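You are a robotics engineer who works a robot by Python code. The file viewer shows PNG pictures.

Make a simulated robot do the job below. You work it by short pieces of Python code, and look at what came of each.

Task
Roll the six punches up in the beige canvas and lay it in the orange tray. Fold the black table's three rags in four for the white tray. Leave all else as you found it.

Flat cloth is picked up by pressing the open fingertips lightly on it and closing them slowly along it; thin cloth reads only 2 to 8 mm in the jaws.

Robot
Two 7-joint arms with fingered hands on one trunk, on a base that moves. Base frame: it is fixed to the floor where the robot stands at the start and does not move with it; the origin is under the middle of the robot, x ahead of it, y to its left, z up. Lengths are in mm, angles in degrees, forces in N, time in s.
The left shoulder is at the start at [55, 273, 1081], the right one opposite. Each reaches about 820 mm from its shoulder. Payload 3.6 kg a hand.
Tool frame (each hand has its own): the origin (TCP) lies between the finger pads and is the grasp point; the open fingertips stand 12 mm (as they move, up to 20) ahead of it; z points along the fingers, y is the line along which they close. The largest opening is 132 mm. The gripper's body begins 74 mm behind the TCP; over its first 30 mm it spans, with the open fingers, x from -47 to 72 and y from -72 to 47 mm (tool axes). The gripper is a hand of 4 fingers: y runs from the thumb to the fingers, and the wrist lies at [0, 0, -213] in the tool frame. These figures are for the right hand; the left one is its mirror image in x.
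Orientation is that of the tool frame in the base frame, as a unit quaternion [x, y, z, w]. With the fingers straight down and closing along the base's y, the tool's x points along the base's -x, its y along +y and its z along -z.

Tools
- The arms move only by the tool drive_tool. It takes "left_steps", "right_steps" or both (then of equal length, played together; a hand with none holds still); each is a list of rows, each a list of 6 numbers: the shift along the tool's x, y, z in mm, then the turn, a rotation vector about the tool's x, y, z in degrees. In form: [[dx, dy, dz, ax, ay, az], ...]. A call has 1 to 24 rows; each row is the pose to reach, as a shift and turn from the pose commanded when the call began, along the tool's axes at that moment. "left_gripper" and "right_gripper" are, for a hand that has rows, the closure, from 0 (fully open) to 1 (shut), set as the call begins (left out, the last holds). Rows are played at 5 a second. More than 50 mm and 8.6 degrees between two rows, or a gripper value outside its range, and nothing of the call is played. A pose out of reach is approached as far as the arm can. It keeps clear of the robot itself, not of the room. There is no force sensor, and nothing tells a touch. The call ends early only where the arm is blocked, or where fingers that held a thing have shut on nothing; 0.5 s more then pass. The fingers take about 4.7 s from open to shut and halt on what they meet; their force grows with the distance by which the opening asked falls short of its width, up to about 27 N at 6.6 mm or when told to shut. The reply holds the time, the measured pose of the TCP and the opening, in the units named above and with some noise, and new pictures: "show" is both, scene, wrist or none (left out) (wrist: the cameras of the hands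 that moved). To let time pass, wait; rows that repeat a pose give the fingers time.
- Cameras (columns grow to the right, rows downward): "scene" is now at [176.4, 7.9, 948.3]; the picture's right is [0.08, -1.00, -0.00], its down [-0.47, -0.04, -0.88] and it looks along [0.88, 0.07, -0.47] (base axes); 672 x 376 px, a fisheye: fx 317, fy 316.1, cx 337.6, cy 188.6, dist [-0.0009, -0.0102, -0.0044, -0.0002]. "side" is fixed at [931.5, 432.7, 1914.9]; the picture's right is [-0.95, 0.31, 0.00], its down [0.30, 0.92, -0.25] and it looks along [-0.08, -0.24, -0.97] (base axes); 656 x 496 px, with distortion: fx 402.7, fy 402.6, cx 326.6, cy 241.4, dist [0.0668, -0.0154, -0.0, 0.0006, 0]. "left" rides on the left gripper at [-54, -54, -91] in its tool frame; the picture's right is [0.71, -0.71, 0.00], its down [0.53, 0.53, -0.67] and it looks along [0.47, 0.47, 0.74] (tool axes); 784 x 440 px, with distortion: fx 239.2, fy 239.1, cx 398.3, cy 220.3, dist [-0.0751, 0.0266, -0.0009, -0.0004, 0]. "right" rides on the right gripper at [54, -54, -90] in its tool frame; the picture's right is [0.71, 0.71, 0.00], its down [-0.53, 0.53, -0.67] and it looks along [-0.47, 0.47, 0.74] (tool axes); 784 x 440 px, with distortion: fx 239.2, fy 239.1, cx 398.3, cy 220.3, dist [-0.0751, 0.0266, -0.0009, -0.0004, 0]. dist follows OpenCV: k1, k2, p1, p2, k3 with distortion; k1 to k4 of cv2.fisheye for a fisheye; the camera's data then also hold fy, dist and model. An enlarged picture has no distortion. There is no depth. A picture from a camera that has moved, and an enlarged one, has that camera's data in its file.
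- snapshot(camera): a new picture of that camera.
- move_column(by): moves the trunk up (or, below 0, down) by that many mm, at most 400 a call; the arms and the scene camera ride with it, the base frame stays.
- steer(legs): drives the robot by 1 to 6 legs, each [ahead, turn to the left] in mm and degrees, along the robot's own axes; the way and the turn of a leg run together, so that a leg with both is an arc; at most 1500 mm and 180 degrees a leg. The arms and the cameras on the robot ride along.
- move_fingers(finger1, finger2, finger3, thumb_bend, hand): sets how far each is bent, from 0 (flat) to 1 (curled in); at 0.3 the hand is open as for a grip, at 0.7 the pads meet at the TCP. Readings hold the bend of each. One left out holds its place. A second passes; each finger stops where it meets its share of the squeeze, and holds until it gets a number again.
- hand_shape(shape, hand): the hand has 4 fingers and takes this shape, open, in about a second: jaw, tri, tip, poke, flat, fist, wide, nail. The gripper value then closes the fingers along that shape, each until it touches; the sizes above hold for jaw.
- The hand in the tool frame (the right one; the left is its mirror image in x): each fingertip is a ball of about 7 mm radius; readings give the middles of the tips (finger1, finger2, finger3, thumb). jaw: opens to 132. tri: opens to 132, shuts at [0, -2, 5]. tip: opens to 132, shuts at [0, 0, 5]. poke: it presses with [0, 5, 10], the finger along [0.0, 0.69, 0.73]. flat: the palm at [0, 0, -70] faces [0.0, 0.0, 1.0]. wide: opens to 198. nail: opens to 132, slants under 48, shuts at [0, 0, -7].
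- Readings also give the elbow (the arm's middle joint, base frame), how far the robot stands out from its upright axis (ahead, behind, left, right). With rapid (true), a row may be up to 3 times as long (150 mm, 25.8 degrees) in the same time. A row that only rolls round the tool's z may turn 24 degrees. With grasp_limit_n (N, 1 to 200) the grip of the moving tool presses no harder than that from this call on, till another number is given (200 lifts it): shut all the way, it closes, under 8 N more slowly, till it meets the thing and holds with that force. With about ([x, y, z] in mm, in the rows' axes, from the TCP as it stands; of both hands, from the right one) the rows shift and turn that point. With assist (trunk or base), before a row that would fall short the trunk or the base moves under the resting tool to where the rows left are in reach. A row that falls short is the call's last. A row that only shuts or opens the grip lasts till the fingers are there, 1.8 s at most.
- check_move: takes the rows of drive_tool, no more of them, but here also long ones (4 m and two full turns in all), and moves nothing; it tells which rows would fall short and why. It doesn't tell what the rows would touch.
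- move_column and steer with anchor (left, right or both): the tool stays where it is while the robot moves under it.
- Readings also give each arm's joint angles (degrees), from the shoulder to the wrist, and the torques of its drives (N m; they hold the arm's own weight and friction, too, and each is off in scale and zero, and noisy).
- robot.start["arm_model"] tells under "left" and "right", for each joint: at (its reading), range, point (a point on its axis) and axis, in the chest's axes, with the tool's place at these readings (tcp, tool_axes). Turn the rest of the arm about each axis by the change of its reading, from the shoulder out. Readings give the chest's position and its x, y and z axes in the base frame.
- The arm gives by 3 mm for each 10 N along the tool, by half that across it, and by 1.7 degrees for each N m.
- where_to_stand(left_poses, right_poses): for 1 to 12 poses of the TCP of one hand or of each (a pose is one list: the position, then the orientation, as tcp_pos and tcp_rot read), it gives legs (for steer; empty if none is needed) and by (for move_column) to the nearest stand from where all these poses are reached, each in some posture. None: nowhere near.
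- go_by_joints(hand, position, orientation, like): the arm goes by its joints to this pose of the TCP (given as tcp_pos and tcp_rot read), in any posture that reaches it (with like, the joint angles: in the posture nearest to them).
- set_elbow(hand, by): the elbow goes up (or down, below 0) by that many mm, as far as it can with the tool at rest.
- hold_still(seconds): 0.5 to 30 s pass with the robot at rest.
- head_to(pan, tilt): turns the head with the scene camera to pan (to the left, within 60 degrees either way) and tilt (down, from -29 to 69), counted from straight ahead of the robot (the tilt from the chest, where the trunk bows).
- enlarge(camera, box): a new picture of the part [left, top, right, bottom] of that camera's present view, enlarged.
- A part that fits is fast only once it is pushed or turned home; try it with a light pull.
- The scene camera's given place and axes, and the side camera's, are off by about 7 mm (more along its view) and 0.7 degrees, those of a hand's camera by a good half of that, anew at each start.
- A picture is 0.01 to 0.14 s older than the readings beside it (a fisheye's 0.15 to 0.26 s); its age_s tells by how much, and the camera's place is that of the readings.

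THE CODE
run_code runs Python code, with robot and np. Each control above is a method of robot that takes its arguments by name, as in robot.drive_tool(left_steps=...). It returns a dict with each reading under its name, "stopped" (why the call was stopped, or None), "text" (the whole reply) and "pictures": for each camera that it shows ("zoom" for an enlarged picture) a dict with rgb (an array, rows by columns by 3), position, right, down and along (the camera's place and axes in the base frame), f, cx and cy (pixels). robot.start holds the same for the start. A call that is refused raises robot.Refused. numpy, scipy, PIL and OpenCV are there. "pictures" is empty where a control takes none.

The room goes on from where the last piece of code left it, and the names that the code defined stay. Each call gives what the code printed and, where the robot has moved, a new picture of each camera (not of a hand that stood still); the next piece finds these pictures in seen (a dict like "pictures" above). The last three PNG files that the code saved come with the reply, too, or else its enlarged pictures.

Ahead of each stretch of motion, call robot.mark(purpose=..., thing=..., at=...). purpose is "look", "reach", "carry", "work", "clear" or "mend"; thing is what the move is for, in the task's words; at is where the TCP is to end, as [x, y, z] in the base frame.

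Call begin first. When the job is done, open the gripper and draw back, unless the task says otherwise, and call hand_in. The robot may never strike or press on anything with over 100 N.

Request:
begin()

```text
The code runs in /workdir/runs/start0.
t: 0.0
left_tcp_pos: [450.2, 253.2, 1084.4]
left_tcp_rot: [0.003, 1.0, -0.001, 0.0]
left_finger_gap: 132.0
left_shape: jaw
left_bend: [0.3, 0.3, 0.3, 0.3]
left_fingertips: [[-73.2, 0.0, 4.8], [0.6, 72.8, 4.2], [73.5, -0.4, 5.9], [-0.5, -72.4, 4.5]]
left_joint angles: [123.5, 69.0, -91.1, 94.4, -57.8, 97.1, -40.2]
left_joint torques: [14.87, 0.83, 6.07, -3.11, -0.13, -0.03, 0.11]
left_elbow: [248.0, 455.0, 1247.9]
right_tcp_pos: [490.1, -139.1, 1054.8]
right_tcp_rot: [-0.001, 1.0, -0.003, -0.001]
right_finger_gap: 132.0
right_shape: jaw
right_bend: [0.3, 0.3, 0.3, 0.3]
right_fingertips: [[71.8, 0.1, 5.0], [0.2, 71.7, 4.5], [-71.8, 0.0, 4.6], [0.0, -73.1, 5.1]]
right_joint angles: [119.0, 48.6, -86.7, 81.6, -61.0, 94.6, 147.1]
right_joint torques: [13.95, 3.79, 4.27, -2.86, 0.12, -0.11, 0.16]
right_elbow: [313.1, -365.1, 1232.9]
trunk travel left (down, up): [-330.0, 346.0]
robot x, y, heading: [-1.5, -1.6, -0.0]
stands out: [570.0, 250.0, 530.0, 440.0]
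chest position: [16.7, -0.1, 1052.7]
chest axes: [[0.9971, 0.0, -0.0756], [0.0, 1.0, 0.0], [0.0756, 0.0, 0.9971]]
head pan, tilt: [4.6, 28.1]
at 0 s; pictures: scene, right, left, side
```

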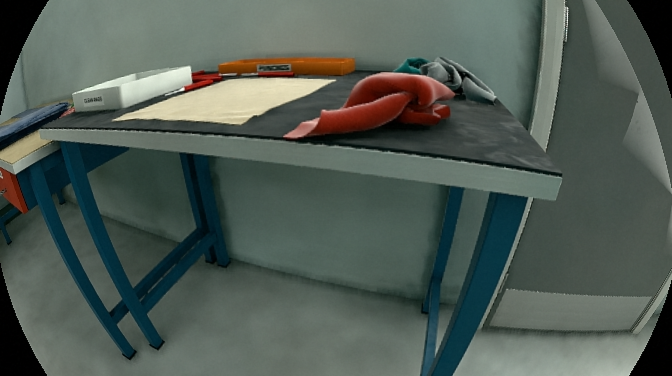

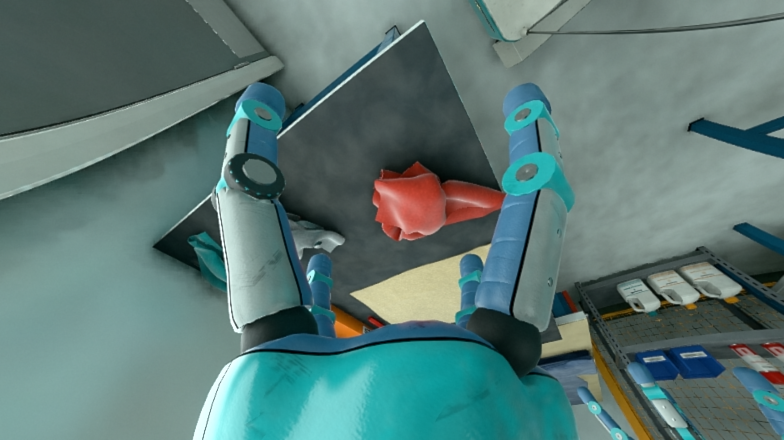

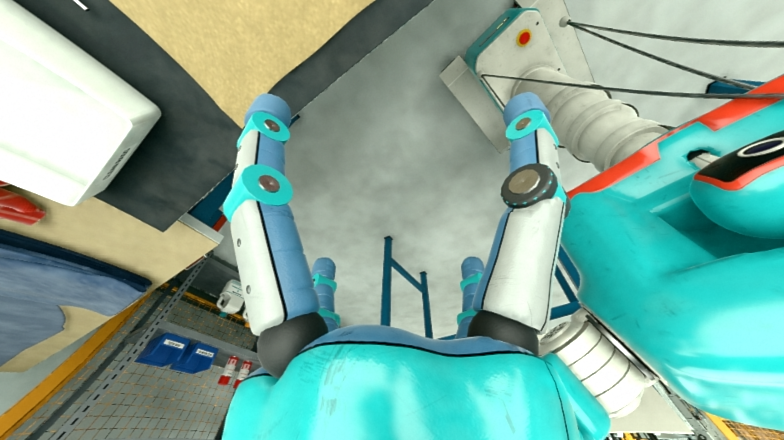

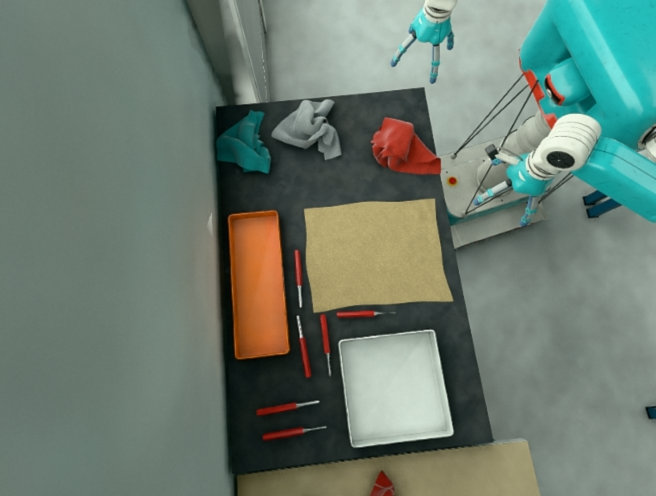

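```python
import json
print(robot.start.keys())
for k,v in robot.start['pictures'].items():
    print(k,{a:(b if a!='rgb' else b.shape) for a,b in v.items()})
print(robot.start['arm_model'])
r=robot.enlarge(camera='side',box=[200,70,520,312])
print({a:(b if a!='rgb' else b.shape) for a,b in r['pictures']['zoom'].items()})
r2=robot.enlarge(camera='side',box=[200,260,520,496])
print(r.keys())
```

```text
dict_keys(['stopped', 'text', 't', 'left_tcp_pos', 'left_tcp_rot', 'left_finger_gap', 'left_shape', 'left_bend', 'left_fingertips', 'left_joint angles', 'left_joint torques', 'left_elbow', 'right_tcp_pos', 'right_tcp_rot', 'right_finger_gap', 'right_shape', 'right_bend', 'right_fingertips', 'right_joint angles', 'right_joint torques', 'right_elbow', 'trunk travel left (down, up)', 'robot x, y, heading', 'stands out', 'chest position', 'chest axes', 'head pan, tilt', 'pictures', 'arm_model'])
scene {'position': array([176.4,   7.9, 948.3]), 'right': array([ 8.060e-02, -9.967e-01, -1.000e-04]), 'down': array([-0.4698, -0.0379, -0.882 ]), 'along': array([ 0.8791,  0.0711, -0.4713]), 'f': 317.0, 'cx': 337.6, 'cy': 188.6, 'fy': 316.1, 'dist': array([-0.0009, -0.0102, -0.0044, -0.0002]), 'model': 'fisheye', 'age_s': 0.248, 'rgb': (376, 672, 3)}
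right {'position': array([ 436.4, -192.8, 1146.4]), 'right': array([-0.7087,  0.7055, -0.0029]), 'down': array([0.5256, 0.5307, 0.665 ]), 'along': array([ 0.4706,  0.4698, -0.7468]), 'f': 239.2, 'cx': 398.3, 'cy': 220.3, 'fy': 239.1, 'dist': array([-0.0751,  0.0266, -0.0009, -0.0004,  0.    ]), 'model': 'radial', 'age_s': 0.023, 'rgb': (440, 784, 3)}
left {'position': array([ 503.4,  198.4, 1174.8]), 'right': array([-0.7113, -0.7029,  0.0009]), 'down': array([-0.5232,  0.5302,  0.6672]), 'along': array([-0.4694,  0.4742, -0.7449]), 'f': 239.2, 'cx': 398.3, 'cy': 220.3, 'fy': 239.1, 'dist': array([-0.0751,  0.0266, -0.0009, -0.0004,  0.    ]), 'model': 'radial', 'age_s': 0.027, 'rgb': (440, 784, 3)}
side {'position': array([ 931.5,  432.7, 1914.9]), 'right': array([-0.9506,  0.3105,  0.    ]), 'down': array([ 0.3004,  0.9197, -0.2526]), 'along': array([-0.0784, -0.2402, -0.9676]), 'f': 402.7, 'cx': 326.6, 'cy': 241.4, 'fy': 402.6, 'dist': array([ 0.0668, -0.0154, -0.    ,  0.0006,  0.    ]), 'model': 'radial', 'age_s': 0.023, 'rgb': (496, 656, 3)}
{'left': {'at': [123.48, 68.98, -91.12, 94.4, -57.78, 97.07, -40.19], 'range': [[-66.0, 170.0], [-23.0, 147.0], [-147.0, 147.0], [2.0, 144.0], [-164.0, 164.0], [-115.0, 115.0], [-172.0, 172.0]], 'point': [[18.8, 214.6, 1.4], [35.6, 273.4, 31.3], [83.8, 334.2, 83.6], [215.8, 455.3, 211.9], [289.8, 402.4, 244.5], [412.1, 253.2, 278.4], [416.3, 253.1, 223.5]], 'axis': [[0.0003, -0.9553, -0.2955], [-0.5524, -0.2465, 0.7963], [-0.5153, -0.6499, -0.5587], [0.5395, 0.2605, -0.8007], [-0.6244, 0.7618, -0.1728], [0.7656, 0.6407, 0.0584], [-0.0772, 0.0013, 0.997]], 'slides': [False, False, False, False, False, False, False], 'tcp': [428.5, 252.9, 66.1], 'tool_axes': [[-0.997, 0.006, -0.0772], [0.0061, 1.0, -0.0009], [0.0772, -0.0013, -0.997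]]}, 'right': {'at': [118.99, 48.63, -86.73, 81.59, -60.98, 94.64, 147.09], 'range': [[-66.0, 170.0], [-23.0, 147.0], [-147.0, 147.0], [2.0, 144.0], [-164.0, 164.0], [-115.0, 115.0], [-172.0, 172.0]], 'point': [[18.8, -214.6, 1.4], [36.4, -273.8, 30.0], [106.2, -309.0, 81.4], [281.6, -364.8, 202.6], [350.3, -302.3, 229.1], [454.6, -138.1, 252.1], [458.7, -138.4, 197.3]], 'axis': [[-0.0003, -0.9553, 0.2955], [0.4854, -0.2585, -0.8352], [0.7458, -0.3761, 0.5499], [-0.5106, 0.2074, 0.8344], [0.5324, 0.8383, 0.1175], [-0.8381, 0.5415, -0.0662], [0.0757, -0.0047, -0.9971]], 'slides': [False, False, False, False, False, False, False], 'tcp': [470.7, -139.1, 39.9], 'tool_axes': [[-0.9971, -0.0021, -0.0757], [-0.0018, 1.0, -0.0049], [0.0757, -0.0047, -0.9971]]}}
{'position': array([ 931.5,  432.7, 1914.9]), 'right': array([-0.9506,  0.3105,  0.    ]), 'down': array([ 0.3004,  0.9197, -0.2526]), 'along': array([-0.0784, -0.2402, -0.9676]), 'f': 835.6, 'cx': 260.9, 'cy': 353.4, 'age_s': 0.023, 'rgb': (502, 656, 3)}
dict_keys(['stopped', 'text', '2.07 times; it has an f, cx and cy of its own', 'pictures'])
at 0 s; pictures: 002_zoom.png, 003_zoom.png
```

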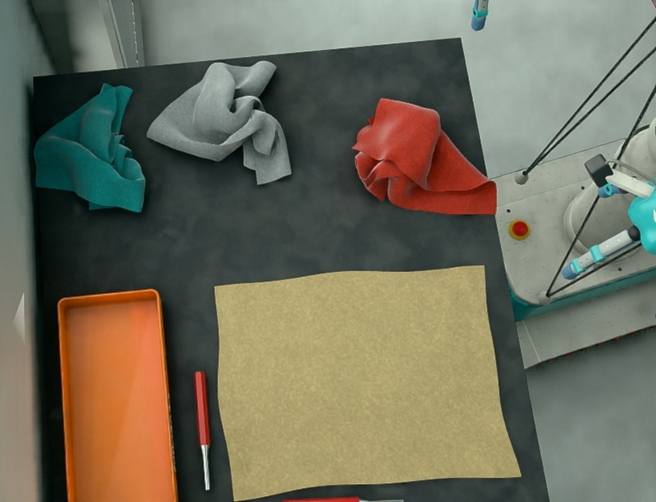

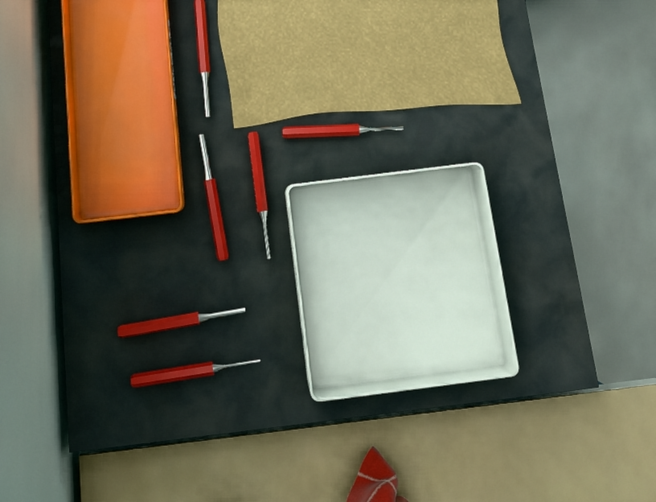

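```python
import cv2, numpy as np
from PIL import Image, ImageDraw
from scipy.spatial.transform import Rotation as R, Slerp
np.set_printoptions(precision=1,suppress=True,linewidth=160)
def Kof(c): return np.array([[c['f'],0,c['cx']],[0,c.get('fy',c['f']),c['cy']],[0,0,1.]])
def Rof(c): return np.array([c['right'],c['down'],c['along']],float)
def ray(c,uv):
    uv=np.array(uv,float).reshape(-1,1,2)
    m=c.get('model')
    if m=='fisheye':
        n=cv2.fisheye.undistortPoints(uv,Kof(c),np.array(c['dist'],float)).reshape(-1,2)
    elif m=='radial':
        n=cv2.undistortPointsIter(uv,Kof(c),np.array(c['dist'],float),None,None,(3,100,1e-9)).reshape(-1,2)
    else:
        n=(uv.reshape(-1,2)-[c['cx'],c['cy']])/c['f']
    d=np.c_[n,np.ones(len(n))]@Rof(c)
    return d/np.linalg.norm(d,axis=1,keepdims=True)
def onz(c,uv,z):
    d=ray(c,uv);p=np.array(c['position'],float)
    o=p+d*((z-p[2])/d[:,2])[:,None]
    return o[0] if np.ndim(uv)==1 else o
def proj(c,P):
    P=np.array(P,float);one=P.ndim==1;P=P.reshape(-1,3)
    q=(P-c['position'])@Rof(c).T
    m=c.get('model')
    if m=='fisheye':
        r=np.hypot(q[:,0],q[:,1]);th=np.arctan2(r,q[:,2]);k=c['dist']
        td=th*(1+k[0]*th**2+k[1]*th**4+k[2]*th**6+k[3]*th**8)
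        n=q[:,:2]*(td/np.maximum(r,1e-9))[:,None]
    else:
        n=q[:,:2]/np.maximum(q[:,2:],1e-6)
        if m=='radial':
            k=c['dist'];r2=(n**2).sum(1);x,y=n[:,0],n[:,1]
            s=1+k[0]*r2+k[1]*r2**2+k[4]*r2**3
            n=np.c_[x*s+2*k[2]*x*y+k[3]*(r2+2*x*x),y*s+k[2]*(r2+2*y*y)+2*k[3]*x*y]
    u=n*[c['f'],c.get('fy',c['f'])]+[c['cx'],c['cy']]
    return u[0] if one else u
def tri(*obs):
    A=np.zeros((3,3));b=np.zeros(3)
    L=[]
    for c,uv in obs:
        d=ray(c,uv)[0];M=np.eye(3)-np.outer(d,d);A+=M;b+=M@c['position'];L.append((M,c['position']))
    p=np.linalg.solve(A,b)
    return p,[round(float(np.linalg.norm(M@(p-o))),1) for M,o in L]
S0=robot.start['pictures']
def crop(c,box,s,name):
    im=Image.fromarray(c['rgb']).crop(box);im=im.resize((im.width*s,im.height*s),Image.BICUBIC);im.save(name)
zs=[]
for b in ([30,40,250,164],[220,30,440,154],[380,30,600,210]):
    zs.append(robot.enlarge(camera='scene',box=b)['pictures']['zoom'])
```

```text
at 0 s; pictures: 004_zoom.png, 005_zoom.png, 006_zoom.png
```

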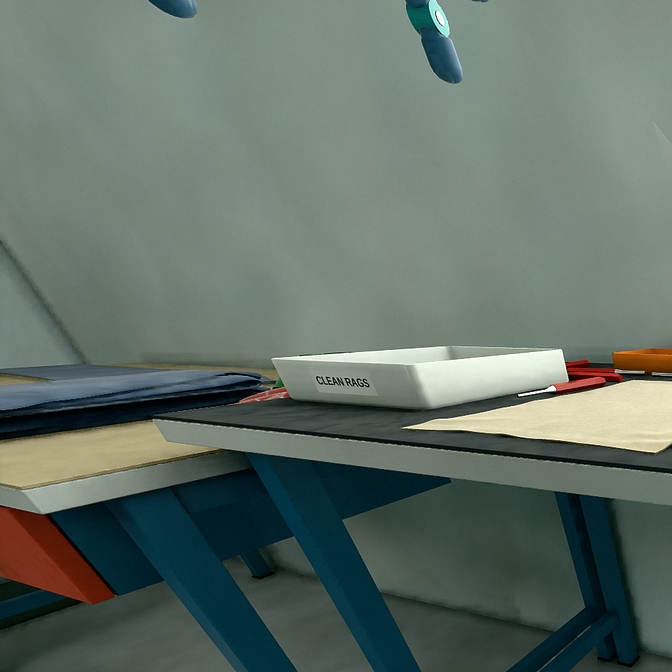

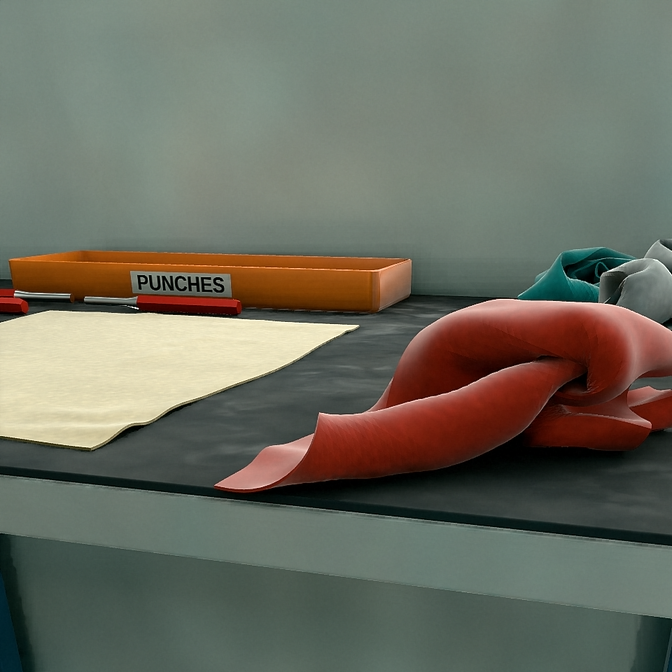

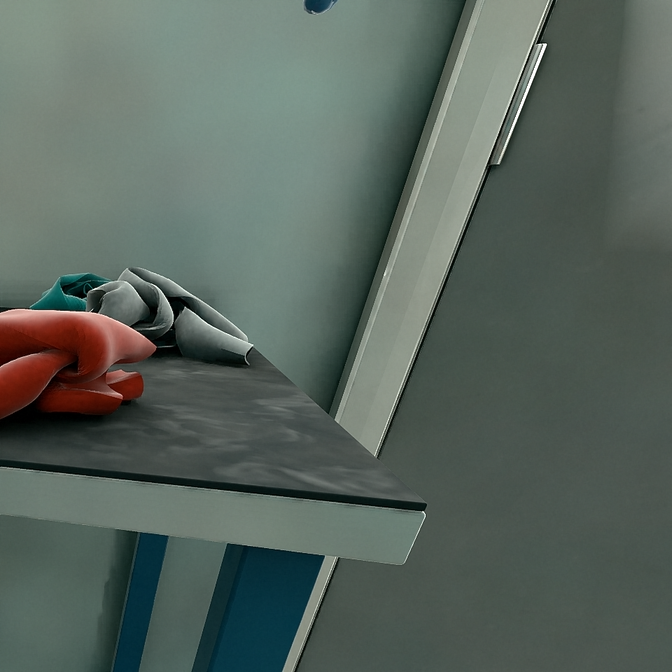

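```python
z1=r['pictures']['zoom'];z2=r2['pictures']['zoom']
print('FR',tri((z1,(461,38)),(S0['right'],(423,21)),(zs[2],(427,504))))
print('FR s+r',tri((z1,(461,38)),(S0['right'],(423,21))))
print('FR s+sc',tri((z1,(461,38)),(zs[2],(427,504))))
print('FL',tri((z2,(598,383)),(S0['left'],(163,232)),(zs[0],(153,420))))
print('FL s+l',tri((z2,(598,383)),(S0['left'],(163,232))))
print('BR',tri((z1,(34,76)),(S0['right'],(153,246))))
print('canvas FL',tri((z1,(521,477)),(zs[0],(401,428))))
print('canvas FR',tri((z1,(484,266)),(zs[1],(92,449))))
print('canvas BR',tri((z1,(215,286)),(zs[1],(359,326)),(S0['right'],(350,293))))
print('tray FL top',tri((z2,(518,373)),(zs[0],(272,358))))
print('tray FR top',tri((z2,(481,164)),(zs[0],(406,367))))
print('orange FR top',tri((z1,(158,290)),(zs[1],(380,270))))
```

```text
FR (array([ 419.9, -183.7,  849.2]), [9.0, 10.3, 6.3])
FR s+r (array([ 427.1, -177.6,  873.6]), [4.2, 4.2])
FR s+sc (array([ 419.5, -192.3,  844.9]), [4.0, 4.0])
FL (array([616.2, 758.7, 843.8]), [4.1, 6.9, 3.5])
FL s+l (array([616.3, 756.3, 849.3]), [4.9, 4.9])
BR (array([1024.9, -308.3,  852.3]), [13.5, 13.5])
canvas FL (array([579.8, 425.7, 846.5]), [1.4, 1.4])
canvas FR (array([517.7, 147.6, 846.6]), [2.8, 2.8])
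canvas BR (array([869.2,  67.4, 847.5]), [9.6, 3.3, 10.4])
tray FL top (array([715.9, 702.5, 895.3]), [0.3, 0.3])
tray FR top (array([666.6, 478.2, 891.7]), [2.5, 2.5])
orange FR top (array([948.7,  53.5, 878.6]), [1.2, 1.2])
at 0 s; pictures: none, as the robot has not moved
```

```python
ZT=847.
FR=onz(z1,(461,38),ZT);FL=onz(z2,(598,383),ZT);BR=onz(z1,(34,76),ZT);BL=onz(z2,(74,453),ZT)
print(FR,FL,BR,BL)
ev=(FL-FR)[:2];print(np.linalg.norm(ev));ev/=np.linalg.norm(ev);eu=np.array([ev[1],-ev[0]])
print(np.degrees(np.arctan2(eu[1],eu[0])),np.linalg.norm(BR-FR),np.linalg.norm(BL-FL), np.degrees(np.arctan2(*(BR-FR)[1::-1])),np.degrees(np.arctan2(*(BL-FL)[1::-1])))
r3=robot.enlarge(camera='side',box=[400,0,656,260])
r4=robot.enlarge(camera='left',box=[430,0,784,440])
r5=robot.enlarge(camera='side',box=[200,380,560,496])
```

```text
[ 418.  -195.4  847. ] [620.3 754.6 847. ] [1028.2 -328.4  847. ] [1224.1  635.2  847. ]
971.2725515111102
-12.02450395639116 624.5073524600231 615.4932097942412 -12.29903177344568 -11.183174747197793
at 0 s; pictures: 007_zoom.png, 008_zoom.png, 009_zoom.png
```

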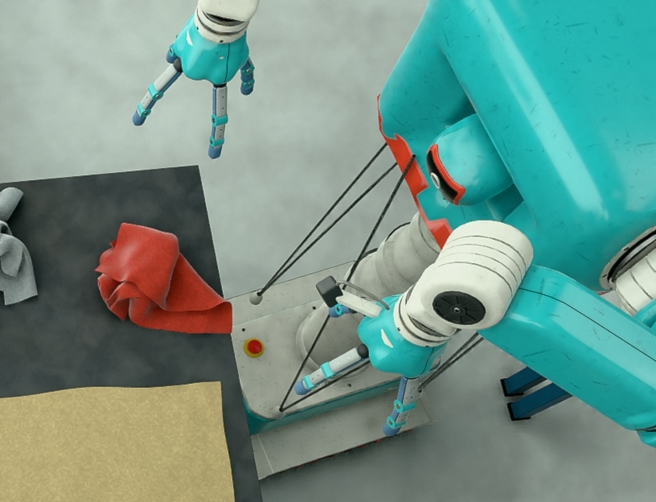

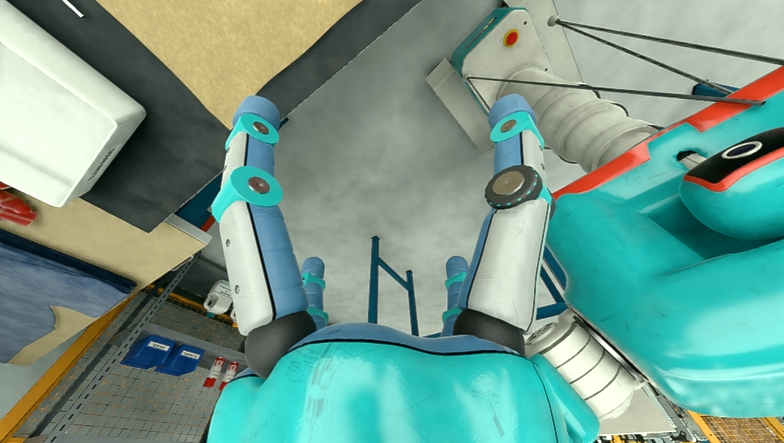

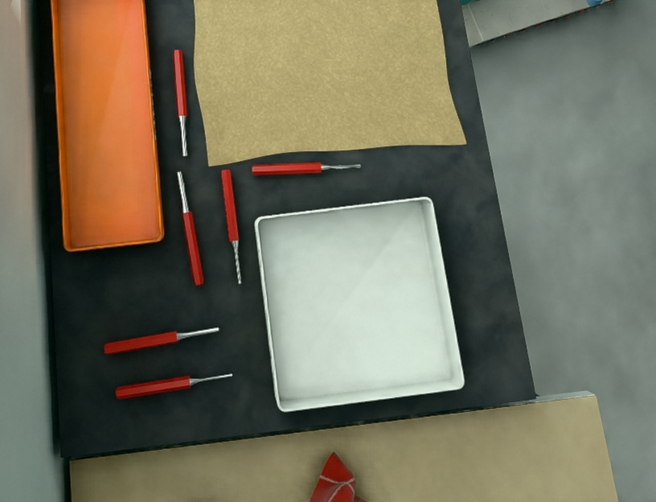

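```python
z3=r3['pictures']['zoom'];z4=r4['pictures']['zoom']
print('base anchor R',tri((z3,(257,298)),(z4,(553,22))))
print('base anchor L',tri((z3,(281,409)),(z4,(469,77))))
print('estop',tri((z3,(254,347)),(z4,(511,38))))
print('chest anchor',tri((z3,(415,156)),(z4,(760,102))))
print('base corner',tri((z3,(259,479)),(z4,(426,78))))
print('cam',tri((z3,(436,181)),(z4,(742,150))))
TH=-11.9
eu=np.array([np.cos(np.radians(TH)),np.sin(np.radians(TH)),0]);ev=np.array([-eu[1],eu[0],0]);ez=np.array([0,0,1.])
O=np.array([419.,-192.,0])
def W(u,v,h=0): return O+u*eu+v*ev+(ZT+h)*ez
def T(p):
    p=np.array(p,float);d=p-O
    return np.stack([d@eu,d@ev,p[...,2]-ZT],-1)
def ortho(cams,u0=-60,u1=680,v0=-60,v1=1020,s=1.0,h=0,name='o.png',grid=50,marks=(),raw=False):
    if isinstance(cams,dict): cams=[cams]
    us=np.arange(u1,u0,-1/s);vs=np.arange(v1,v0,-1/s)
    V,U=np.meshgrid(vs,us)
    P=O+U[...,None]*eu+V[...,None]*ev+(ZT+h)*ez
    out=np.zeros(U.shape+(3,),np.uint8)
    for c in cams:
        q=proj(c,P.reshape(-1,3)).reshape(U.shape+(2,)).astype(np.float32)
        dep=(P-c['position'])@np.array(c['along']);rr=np.linalg.norm(P-c['position'],axis=-1)
        H,Wd=c['rgb'].shape[:2]
        ok=(q[...,0]>=0)&(q[...,0]<Wd-1)&(q[...,1]>=0)&(q[...,1]<H-1)&(dep>0.3*rr)
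        im=cv2.remap(np.ascontiguousarray(c['rgb']),q[...,0],q[...,1],cv2.INTER_CUBIC)
        out[ok]=im[ok]
    if raw: return out
    im=Image.fromarray(out);d=ImageDraw.Draw(im,'RGBA')
    if grid:
        for u in np.arange(np.ceil(u0/grid)*grid,u1,grid):
            y=(u1-u)*s;d.line([(0,y),(im.width,y)],fill=(255,255,0,60));d.text((2,y-10),str(int(u)),fill=(255,255,0,255))
        for v in np.arange(np.ceil(v0/grid)*grid,v1,grid):
            x=(v1-v)*s;d.line([(x,0),(x,im.height)],fill=(255,255,0,60));d.text((x+2,2),str(int(v)),fill=(255,255,0,255))
    for m in marks:
        x,y=(v1-m[1])*s,(u1-m[0])*s;d.ellipse([x-3,y-3,x+3,y+3],outline=(255,0,255,255))
    im.save(name);return out
def sidez(u0,u1,v0,v1,h=0):
    q=proj(S0['side'],[W(u,v,h) for u in (u0,u1) for v in (v0,v1)])
    b=[max(0,int(q[:,0].min())-3),max(0,int(q[:,1].min())-3),min(656,int(q[:,0].max())+3),min(496,int(q[:,1].max())+3)]
    return robot.enlarge(camera='side',box=b)['pictures']['zoom']
_=ortho([S0['side'],z1,z2],name='o.png')
```

```text
base anchor R (array([  72.1, -215.6,  118.1]), [12.4, 12.4])
base anchor L (array([227.7, 111.7, 358.3]), [6.8, 6.8])
estop (array([208. , -40.6, 310.3]), [11.9, 11.9])
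chest anchor (array([  69.4, -113.9,  823.1]), [7.1, 7.1])
base corner (array([282.3, 212.9, 223.3]), [0.6, 0.6])
cam (array([145.4, -10.2, 932. ]), [8.6, 8.6])
at 0 s; pictures: o.png
```

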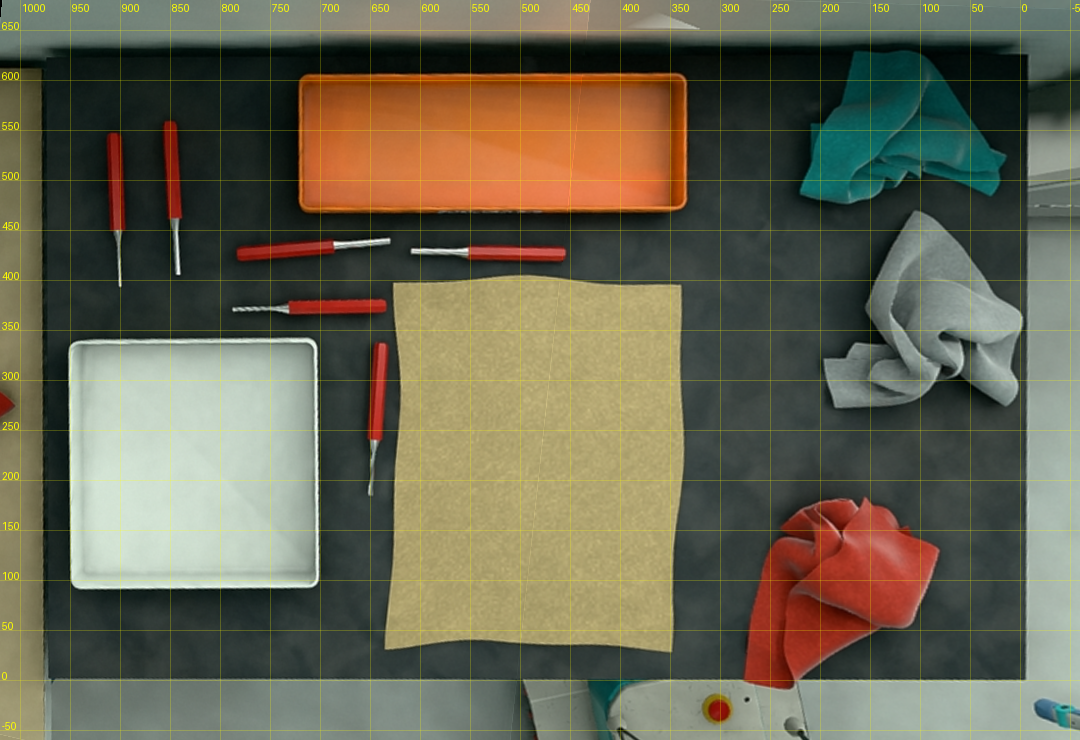

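```python
import time,datetime
def Rdown(yaw=0,tilt=0,tdir=0):
    # fingers down; yaw 0: closing along v (tool y=+v, tool x=-u); yaw turns about vertical; tilt leans fingertips toward table direction tdir (0=+u, 90=+v)
    B=R.from_matrix(np.array([-eu,ev,-ez]).T)
    Rz=R.from_rotvec(np.radians(yaw)*ez)
    d=np.cos(np.radians(tdir))*eu+np.sin(np.radians(tdir))*ev
    Rt=R.from_rotvec(np.radians(tilt)*np.cross(d,ez))
    return Rt*Rz*B
def pose(p,Rm): return [float(x) for x in p]+[float(x) for x in Rm.as_quat()]
for name,kw in [('P6',dict(left_poses=[pose(W(495,903,8),Rdown())])),('P5',dict(left_poses=[pose(W(505,846,8),Rdown())])),('P1',dict(right_poses=[pose(W(427,505,8),Rdown(90))])),('teal',dict(right_poses=[pose(W(520,120,20),Rdown(0))]))]:
    try:
        q=robot.where_to_stand(**kw);print(name,q['text'])
    except Exception as e: print(name,e)
a=robot.enlarge(camera='left',box=[560,40,784,240])['pictures']['zoom']
b=robot.enlarge(camera='side',box=[490,30,600,140])['pictures']['zoom']
c=robot.enlarge(camera='right',box=[440,0,784,200])['pictures']['zoom']
```

```text
P6 legs: [[0.0, 39.8], [585.8, 0.0], [0.0, -69.8]]
by: 100.0
P5 legs: [[0.0, 39.8], [585.8, 0.0], [0.0, -69.8]]
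by: 100.0
P1 legs: [[0.0, 38.7], [480.2, 0.0], [0.0, -23.7]]
by: 0.0
teal legs: [[0.0, 21.8], [403.9, 0.0], [0.0, -6.8]]
by: 0.0
at 0 s; pictures: scene, side, 014_zoom.png, 015_zoom.png, 016_zoom.png
```

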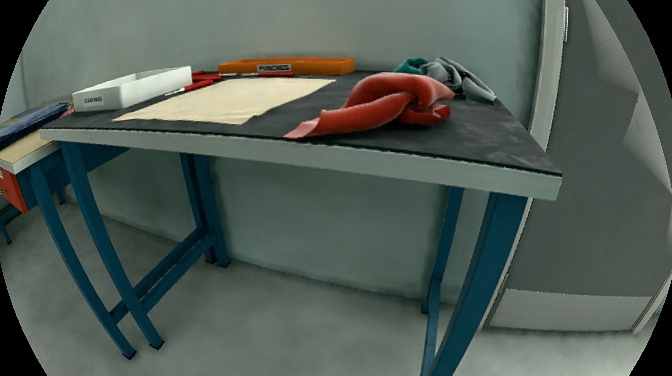

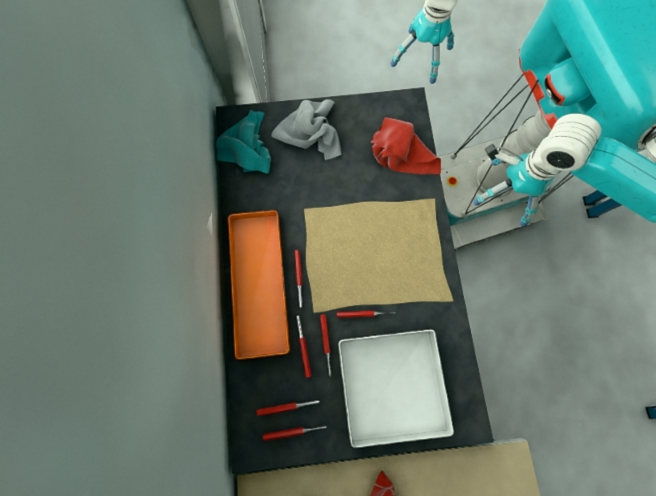

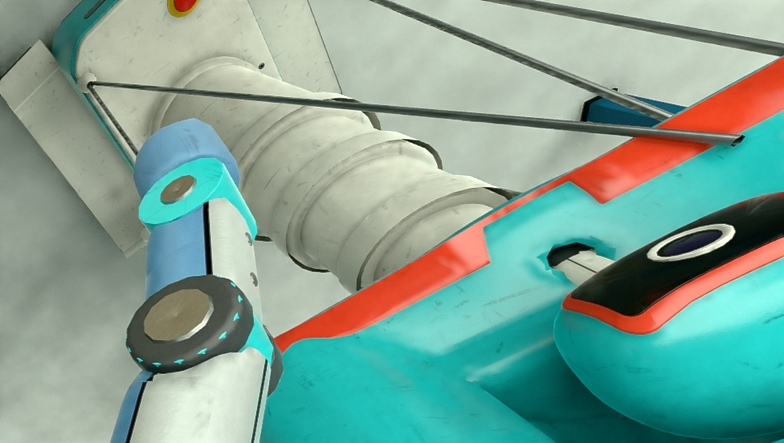

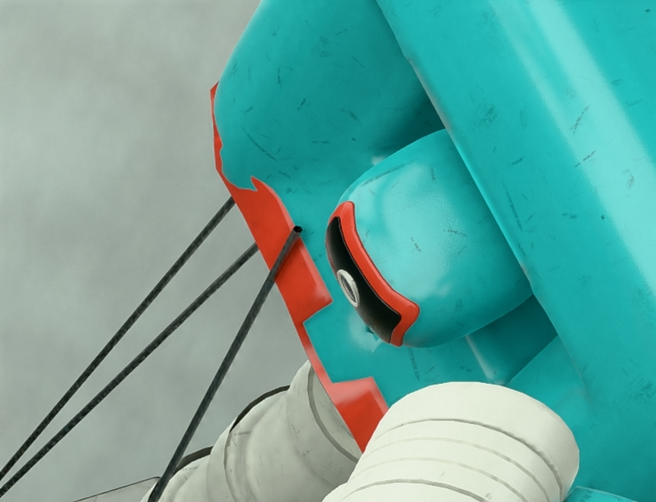

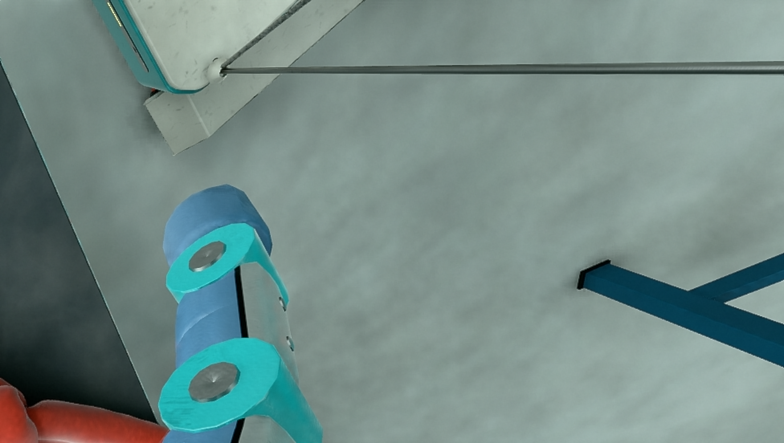

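```python
for n,pa,pb in [('notchR',(603,203),(331,300)),('notchL',(484,222),(374,377)),('cable',(738,139),(298,229)),('lens',(690,243),(347,287)),('lowedge',(570,182),(303,322))]:
    print(n,tri((a,pa),(b,pb)))
print('anchorR',tri((z3,(257,298)),(c,(222,70)),(z4,(553,22))))
print('anchorR',tri((z3,(257,298)),(c,(222,70))))
AM=robot.start['arm_model']
def fk(hand,q,cp,ca):
    m=AM[hand];Rm=np.eye(3);t=np.zeros(3);pts=[];axs=[]
    for i in range(7):
        ax=np.array(m['axis'][i]);p=np.array(m['point'][i])
        pts.append(Rm@p+t);axs.append(Rm@ax)
        Ri=R.from_rotvec(ax/np.linalg.norm(ax)*np.radians(q[i]-m['at'][i])).as_matrix()
        t=t+Rm@(p-Ri@p);Rm=Rm@Ri
    C=np.array(ca).T
    tcp=C@(Rm@np.array(m['tcp'])+t)+cp
    Rt=C@Rm@np.array(m['tool_axes']).T
    return tcp,Rt,np.array(pts)@C.T+cp,np.array(axs)@C.T
def ik(hand,p,Rm,cp,ca,q0,it=200):
    q=np.array(q0,float);rg=np.array(AM[hand]['range']);Rm=Rm.as_matrix()
    for k in range(it):
        t,Rt,pts,axs=fk(hand,q,cp,ca)
        e=np.r_[p-t,200*R.from_matrix(Rm@Rt.T).as_rotvec()]
        if np.linalg.norm(e)<0.3: break
        J=np.r_[np.cross(axs,t-pts).T,200*axs.T]
        dq=J.T@np.linalg.solve(J@J.T+400*np.eye(6),e)
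        dq=np.degrees(dq);dq*=min(1,10/np.abs(dq).max())
        q=np.clip(q+dq,rg[:,0]+2,rg[:,1]-2)
    return q,np.linalg.norm(e)
st=robot.start
for h in('left','right'):
    t,Rt,pts,axs=fk(h,st[h+'_joint angles'],np.array(st['chest position']),st['chest axes']);print(t,pts)
def chest(u,v,head=0,dz=0):
    p=W(u,v);p[2]=0;Rz=R.from_rotvec(np.radians(TH+head)*ez).as_matrix()
    return p+Rz@np.array([18,0,1052.7+dz]),(Rz@np.array(st['chest axes']).T).T
for dz in (0,100,150,200,300):
    cp,ca=chest(0,0,0,dz);o=[]
    for vv in (0,100,200,270,350):
        q=st['left_joint angles']
        for uu in range(400,760,5):
            q,e=ik('left',W(uu,vv,8),Rdown(),cp,ca,q)
            if e>1:break
        o.append(uu-5)
    print(dz,o)
```

```text
notchR (array([ 80.5, -51.2, 831.7]), [9.8, 9.8])
notchL (array([  2.3, -39. , 729. ]), [1.6, 1.6])
cable (array([  77.5, -109.1,  832.8]), [8.1, 8.1])
lens (array([146. , -10.8, 931.9]), [9.7, 9.7])
lowedge (array([ 84.9, -53.9, 805.3]), [9.8, 9.8])
anchorR (array([295.1, -24.1, 627.7]), [24.5, 5.1, 19.9])
anchorR (array([309. , -32.1, 647.7]), [12.7, 12.7])
[ 448.9  252.9 1086.5] [[  35.6  214.5 1052.7]
 [  54.6  273.3 1081.2]
 [ 106.5  334.1 1129.7]
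 [ 247.8  455.3 1247.7]
 [ 324.   402.4 1274.7]
 [ 448.5  253.2 1299.4]
 [ 448.6  253.1 1244.3]]
[ 489.1 -138.8 1057. ] [[  35.6 -214.7 1052.7]
 [  55.3 -273.9 1079.9]
 [ 128.8 -309.1 1125.8]
 [ 312.8 -364.7 1233.5]
 [ 383.3 -302.2 1254.7]
 [ 488.9 -137.9 1269.8]
 [ 488.9 -138.1 1214.9]]
0 [595, 635, 655, 660, 655]
100 [585, 625, 645, 650, 645]
150 [570, 615, 635, 640, 635]
200 [555, 595, 620, 625, 620]
300 [500, 550, 575, 580, 575]
at 0 s; pictures: none, as the robot has not moved
```

```python
for n,cam,uv in [('blue1',z3,(503,388)),('blue2',z3,(510,412)),('blue3',S0['side'],(647,413)),('blueL1',S0['left'],(388,237)),('blueL2',S0['left'],(423,272)),('blueR1',S0['right'],(690,127)),('blueR2',S0['right'],(735,228)),('legFL',S0['scene'],(157,347)),('legFL2',S0['scene'],(130,357)),('legBL',S0['scene'],(223,265)),('legBR',S0['scene'],(432,312))]:
    p=onz(cam,uv,0);print(n,p,T(p))
for z in (100,150,200,250):
    print(z,onz(z3,(259,479),z),onz(z4,(426,78),z),onz(c,(176,155),z),onz(z3,(430,418),z))
cp,ca=chest(-230,570,-25,160)
P={'P1':(427,509,90),'P2':(430,729,90),'P3':(373,688,90),'P4':(283,640,0),'P5':(504,847,0),'P6':(493,904,0)}
for k,(u,v,y) in P.items():
    for yy in (y,y-180):
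        q,e=ik('left',W(u,v,8),Rdown(yy),cp,ca,st['left_joint angles']);print(k,yy,q,round(e,1))
for yy in (90,-90):
    q,e=ik('left',W(165,486,8),Rdown(yy),cp,ca,st['left_joint angles']);print('place',yy,q,round(e,1))
_=robot.enlarge(camera='side',box=[280,235,410,385])['pictures']['zoom'];zA=_
zB=robot.enlarge(camera='side',box=[245,385,345,455])['pictures']['zoom']
```

```text
blue1 [-489.9  156.5    0. ] [-961.3  153.6 -847. ]
blue2 [-477.1  220.2   -0. ] [-961.8  218.6 -847. ]
blue3 [-285.8 1099.3    0. ] [-955.9 1118.2 -847. ]
blueL1 [-296.3 1109.5    0. ] [-968.3 1126.  -847. ]
blueL2 [-783.2 1210.     0. ] [-1465.5  1123.9  -847. ]
blueR1 [-296.5 1106.     0. ] [-967.7 1122.6 -847. ]
blueR2 [-430.6 2208.     0. ] [-1326.2  2173.3  -847. ]
legFL [660.8 711.1   0. ] [  50.4  933.6 -847. ]
legFL2 [579.3 801.5   0. ] [ -48.  1005.2 -847. ]
legBL [1161.9  613.5    0. ] [ 560.9  941.4 -847. ]
legBR [ 966.4 -292.9    0. ] [ 556.5   14.1 -847. ]
100 [234.5 197.4 100. ] [254.2 214.3 100. ] [250.2 209.5 100. ] [-214.   185.3  100. ]
150 [253.7 203.8 150. ] [265.8 213.5 150. ] [259.1 190.3 150. ] [-182.4  192.2  150. ]
200 [272.9 210.3 200. ] [277.4 212.8 200. ] [268.  171.1 200. ] [-150.9  199.   200. ]
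250 [292.1 216.8 250. ] [289. 212. 250.] [276.9 151.9 250. ] [-119.3  205.8  250. ]
P1 90 [  86.3   25.2 -109.7   36.6  -61.    63.9   47.8] 0.1
P1 -90 [  81.7   26.3  -93.9   36.8  -76.9   68.8 -130. ] 0.2
P2 90 [  84.8   61.  -113.6   71.9  -68.3   52.1   44.4] 0.2
P2 -90 [  76.7   62.8  -98.6   72.1  -78.3   58.8 -133.2] 0.0
P3 90 [  89.    61.2 -116.5   87.3  -76.8   48.4   61.7] 0.2
P3 -90 [  79.5   63.6 -101.1   87.5  -85.4   56.6 -116.6] 0.1
P4 0 [  88.    60.  -111.4  105.5  -93.5   51.2   -2.1] 0.3
P4 -180 [  94.4   57.4 -120.6  105.5  -90.2   45.1 -170. ] 39.8
P5 0 [  71.9   58.2 -100.5   36.9  -60.6   64.1  -77.7] 0.2
P5 -180 [  59.6   59.7  -65.2   42.6  -89.5   72.1 -170. ] 285.2
P6 0 [  69.8   64.3 -101.9   39.5  -57.6   62.4  -82.9] 0.3
P6 -180 [  54.2   65.   -60.6   44.6  -89.3   71.9 -170. ] 301.6
place 90 [ 102.3   28.5 -118.8  103.5  -88.4   44.6  116.2] 0.0
place -90 [  90.3   33.4 -104.3  103.9  -97.5   58.9  -64.6] 0.1
at 0 s; pictures: 018_zoom.png, 019_zoom.png
```

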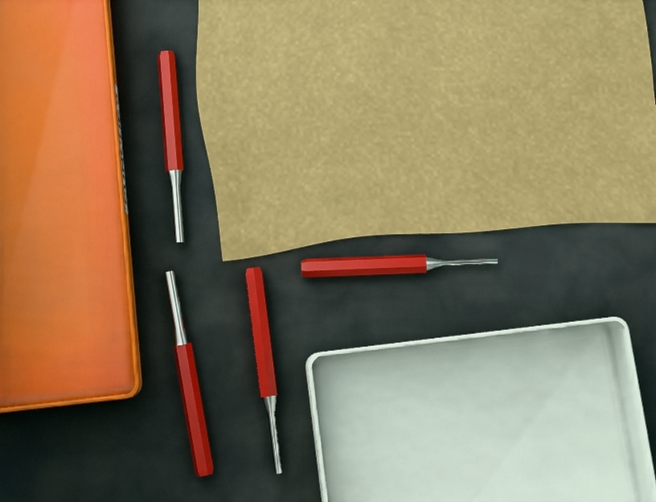

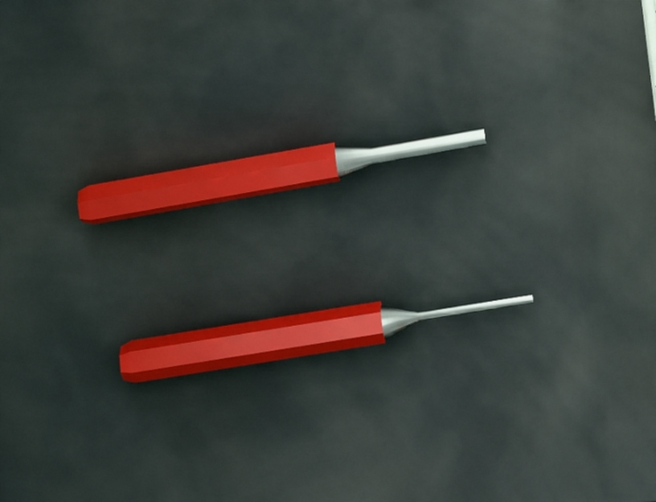

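```python
LAST={}
def upd(q):
    global LAST
    LAST={**LAST,**{k:v for k,v in q.items() if k!='pictures'}}
    if q.get('stopped'): print('STOPPED:',q['stopped'])
    return q
upd(robot.start)
def stand():
    x,y,h=LAST['robot x, y, heading'];t=T([x,y,0]);return t[0],t[1],h-TH
robot.mark(purpose='reach',thing='the punches on the black table',at=[float(x) for x in W(283,640,150)])
q=upd(robot.move_column(by=160))
print(q['text'])
x,y,h=q['robot x, y, heading'];g=W(-220,490)
d=g[:2]-[x,y];a1=np.degrees(np.arctan2(d[1],d[0]))
q=upd(robot.steer(legs=[[0,float(a1-h)],[float(np.linalg.norm(d)),0],[0,float(TH-35-a1)]]))
print(q['text']);print(stand())
q=upd(robot.head_to(pan=38,tilt=42))
```

```text
t: 2.5
left_tcp_pos: [450.5, 252.8, 1243.3]
left_tcp_rot: [0.003, 1.0, -0.002, -0.001]
left_finger_gap: 132.0
left_shape: jaw
left_bend: [0.3, 0.3, 0.3, 0.3]
left_fingertips: [[-73.2, 0.0, 4.8], [0.6, 72.8, 4.2], [73.5, -0.4, 5.9], [-0.5, -72.4, 4.5]]
left_joint angles: [99.5, 62.6, -61.1, 90.6, -70.0, 111.1, -35.1]
left_joint torques: [17.32, 2.9, 6.48, -1.48, -0.06, 0.06, 0.1]
left_elbow: [275.0, 455.1, 1344.0]
right_tcp_pos: [490.8, -138.8, 1214.1]
right_tcp_rot: [-0.001, 1.0, -0.003, -0.002]
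right_finger_gap: 132.0
right_shape: jaw
right_bend: [0.3, 0.3, 0.3, 0.3]
right_fingertips: [[71.8, 0.1, 5.0], [0.2, 71.7, 4.5], [-71.8, 0.0, 4.6], [0.0, -73.1, 5.1]]
right_joint angles: [111.5, 45.5, -81.1, 77.3, -65.0, 98.1, 146.1]
right_joint torques: [14.93, 4.43, 4.55, -2.28, 0.2, -0.01, 0.2]
right_elbow: [309.8, -359.0, 1377.9]
trunk travel left (down, up): [-490.0, 186.0]
robot x, y, heading: [-1.5, -1.6, -0.0]
stands out: [570.0, 250.0, 530.0, 430.0]
chest position: [3.9, 0.1, 1212.8]
chest axes: [[0.9999, 0.0, -0.0131], [0.0, 1.0, 0.0], [0.0131, 0.0, 0.9999]]
head pan, tilt: [4.6, 28.1]
t: 12.2
left_tcp_pos: [833.7, 236.2, 1244.7]
left_tcp_rot: [0.392, 0.92, -0.001, 0.0]
left_finger_gap: 132.0
left_shape: jaw
left_bend: [0.3, 0.3, 0.3, 0.3]
left_fingertips: [[-73.2, 0.0, 4.8], [0.6, 72.8, 4.2], [73.5, -0.4, 5.9], [-0.5, -72.4, 4.5]]
left_joint angles: [99.7, 62.3, -61.0, 90.5, -69.9, 111.2, -34.9]
left_joint torques: [16.63, 3.61, 6.46, -1.84, -0.17, 0.07, 0.12]
left_elbow: [858.0, 503.0, 1345.1]
right_tcp_pos: [581.0, -65.7, 1215.5]
right_tcp_rot: [0.388, 0.922, -0.001, -0.001]
right_finger_gap: 132.0
right_shape: jaw
right_bend: [0.3, 0.3, 0.3, 0.3]
right_fingertips: [[71.8, 0.1, 5.0], [0.2, 71.7, 4.5], [-71.8, 0.0, 4.6], [0.0, -73.1, 5.1]]
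right_joint angles: [111.5, 45.8, -81.0, 77.6, -65.0, 98.2, 146.1]
right_joint torques: [14.71, 3.88, 4.35, -2.71, 0.11, -0.1, 0.11]
right_elbow: [298.0, -90.2, 1378.2]
trunk travel left (down, up): [-490.0, 186.0]
robot x, y, heading: [340.9, 380.3, -45.7]
stands out: [570.0, 260.0, 520.0, 440.0]
chest position: [342.5, 380.6, 1212.7]
chest axes: [[0.6983, -0.7157, -0.0125], [0.7158, 0.6983, 0.0003], [0.0085, -0.0092, 0.9999]]
head pan, tilt: [4.6, 28.1]
(np.float64(-194.43220703894005), np.float64(543.8961452942709), -33.800000000000004)
at 14 s; pictures: scene, right, left, side
```

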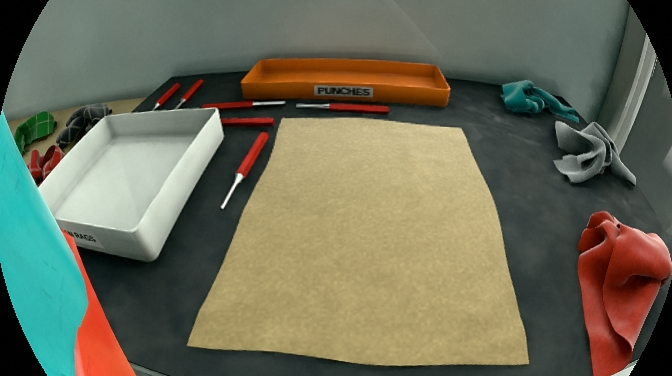

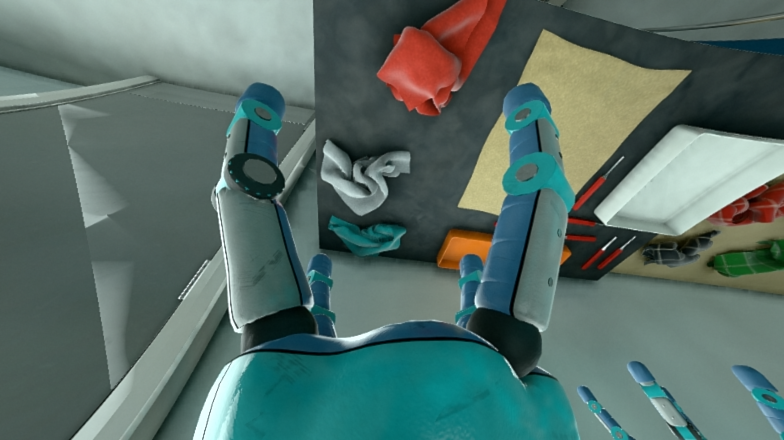

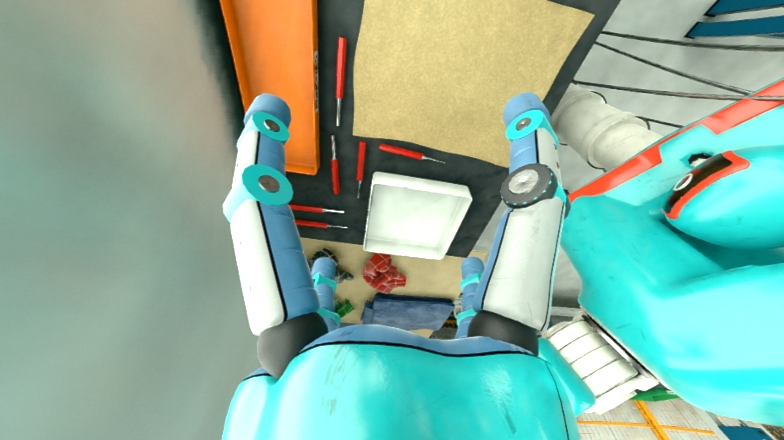

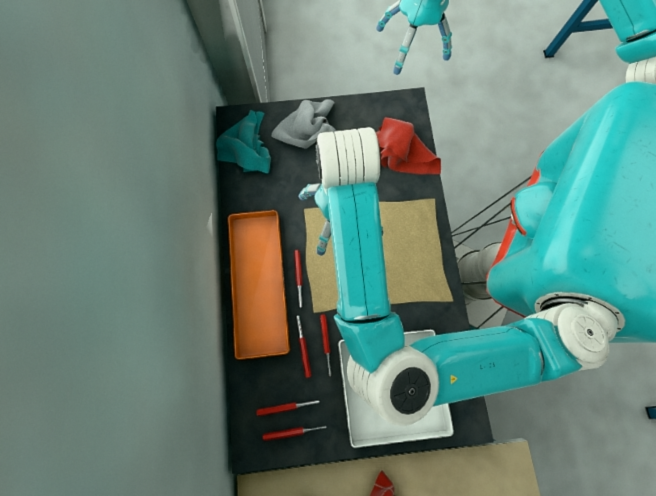

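```python
S1=dict(seen)
for k in ('left','right','scene'):
    _=ortho(S1[k],name=f'o_{k}.png')
```

```text
code5:23: RuntimeWarning: overflow encountered in cast
  q=proj(c,P.reshape(-1,3)).reshape(U.shape+(2,)).astype(np.float32)
at 14 s; pictures: o_left.png, o_right.png, o_scene.png
```

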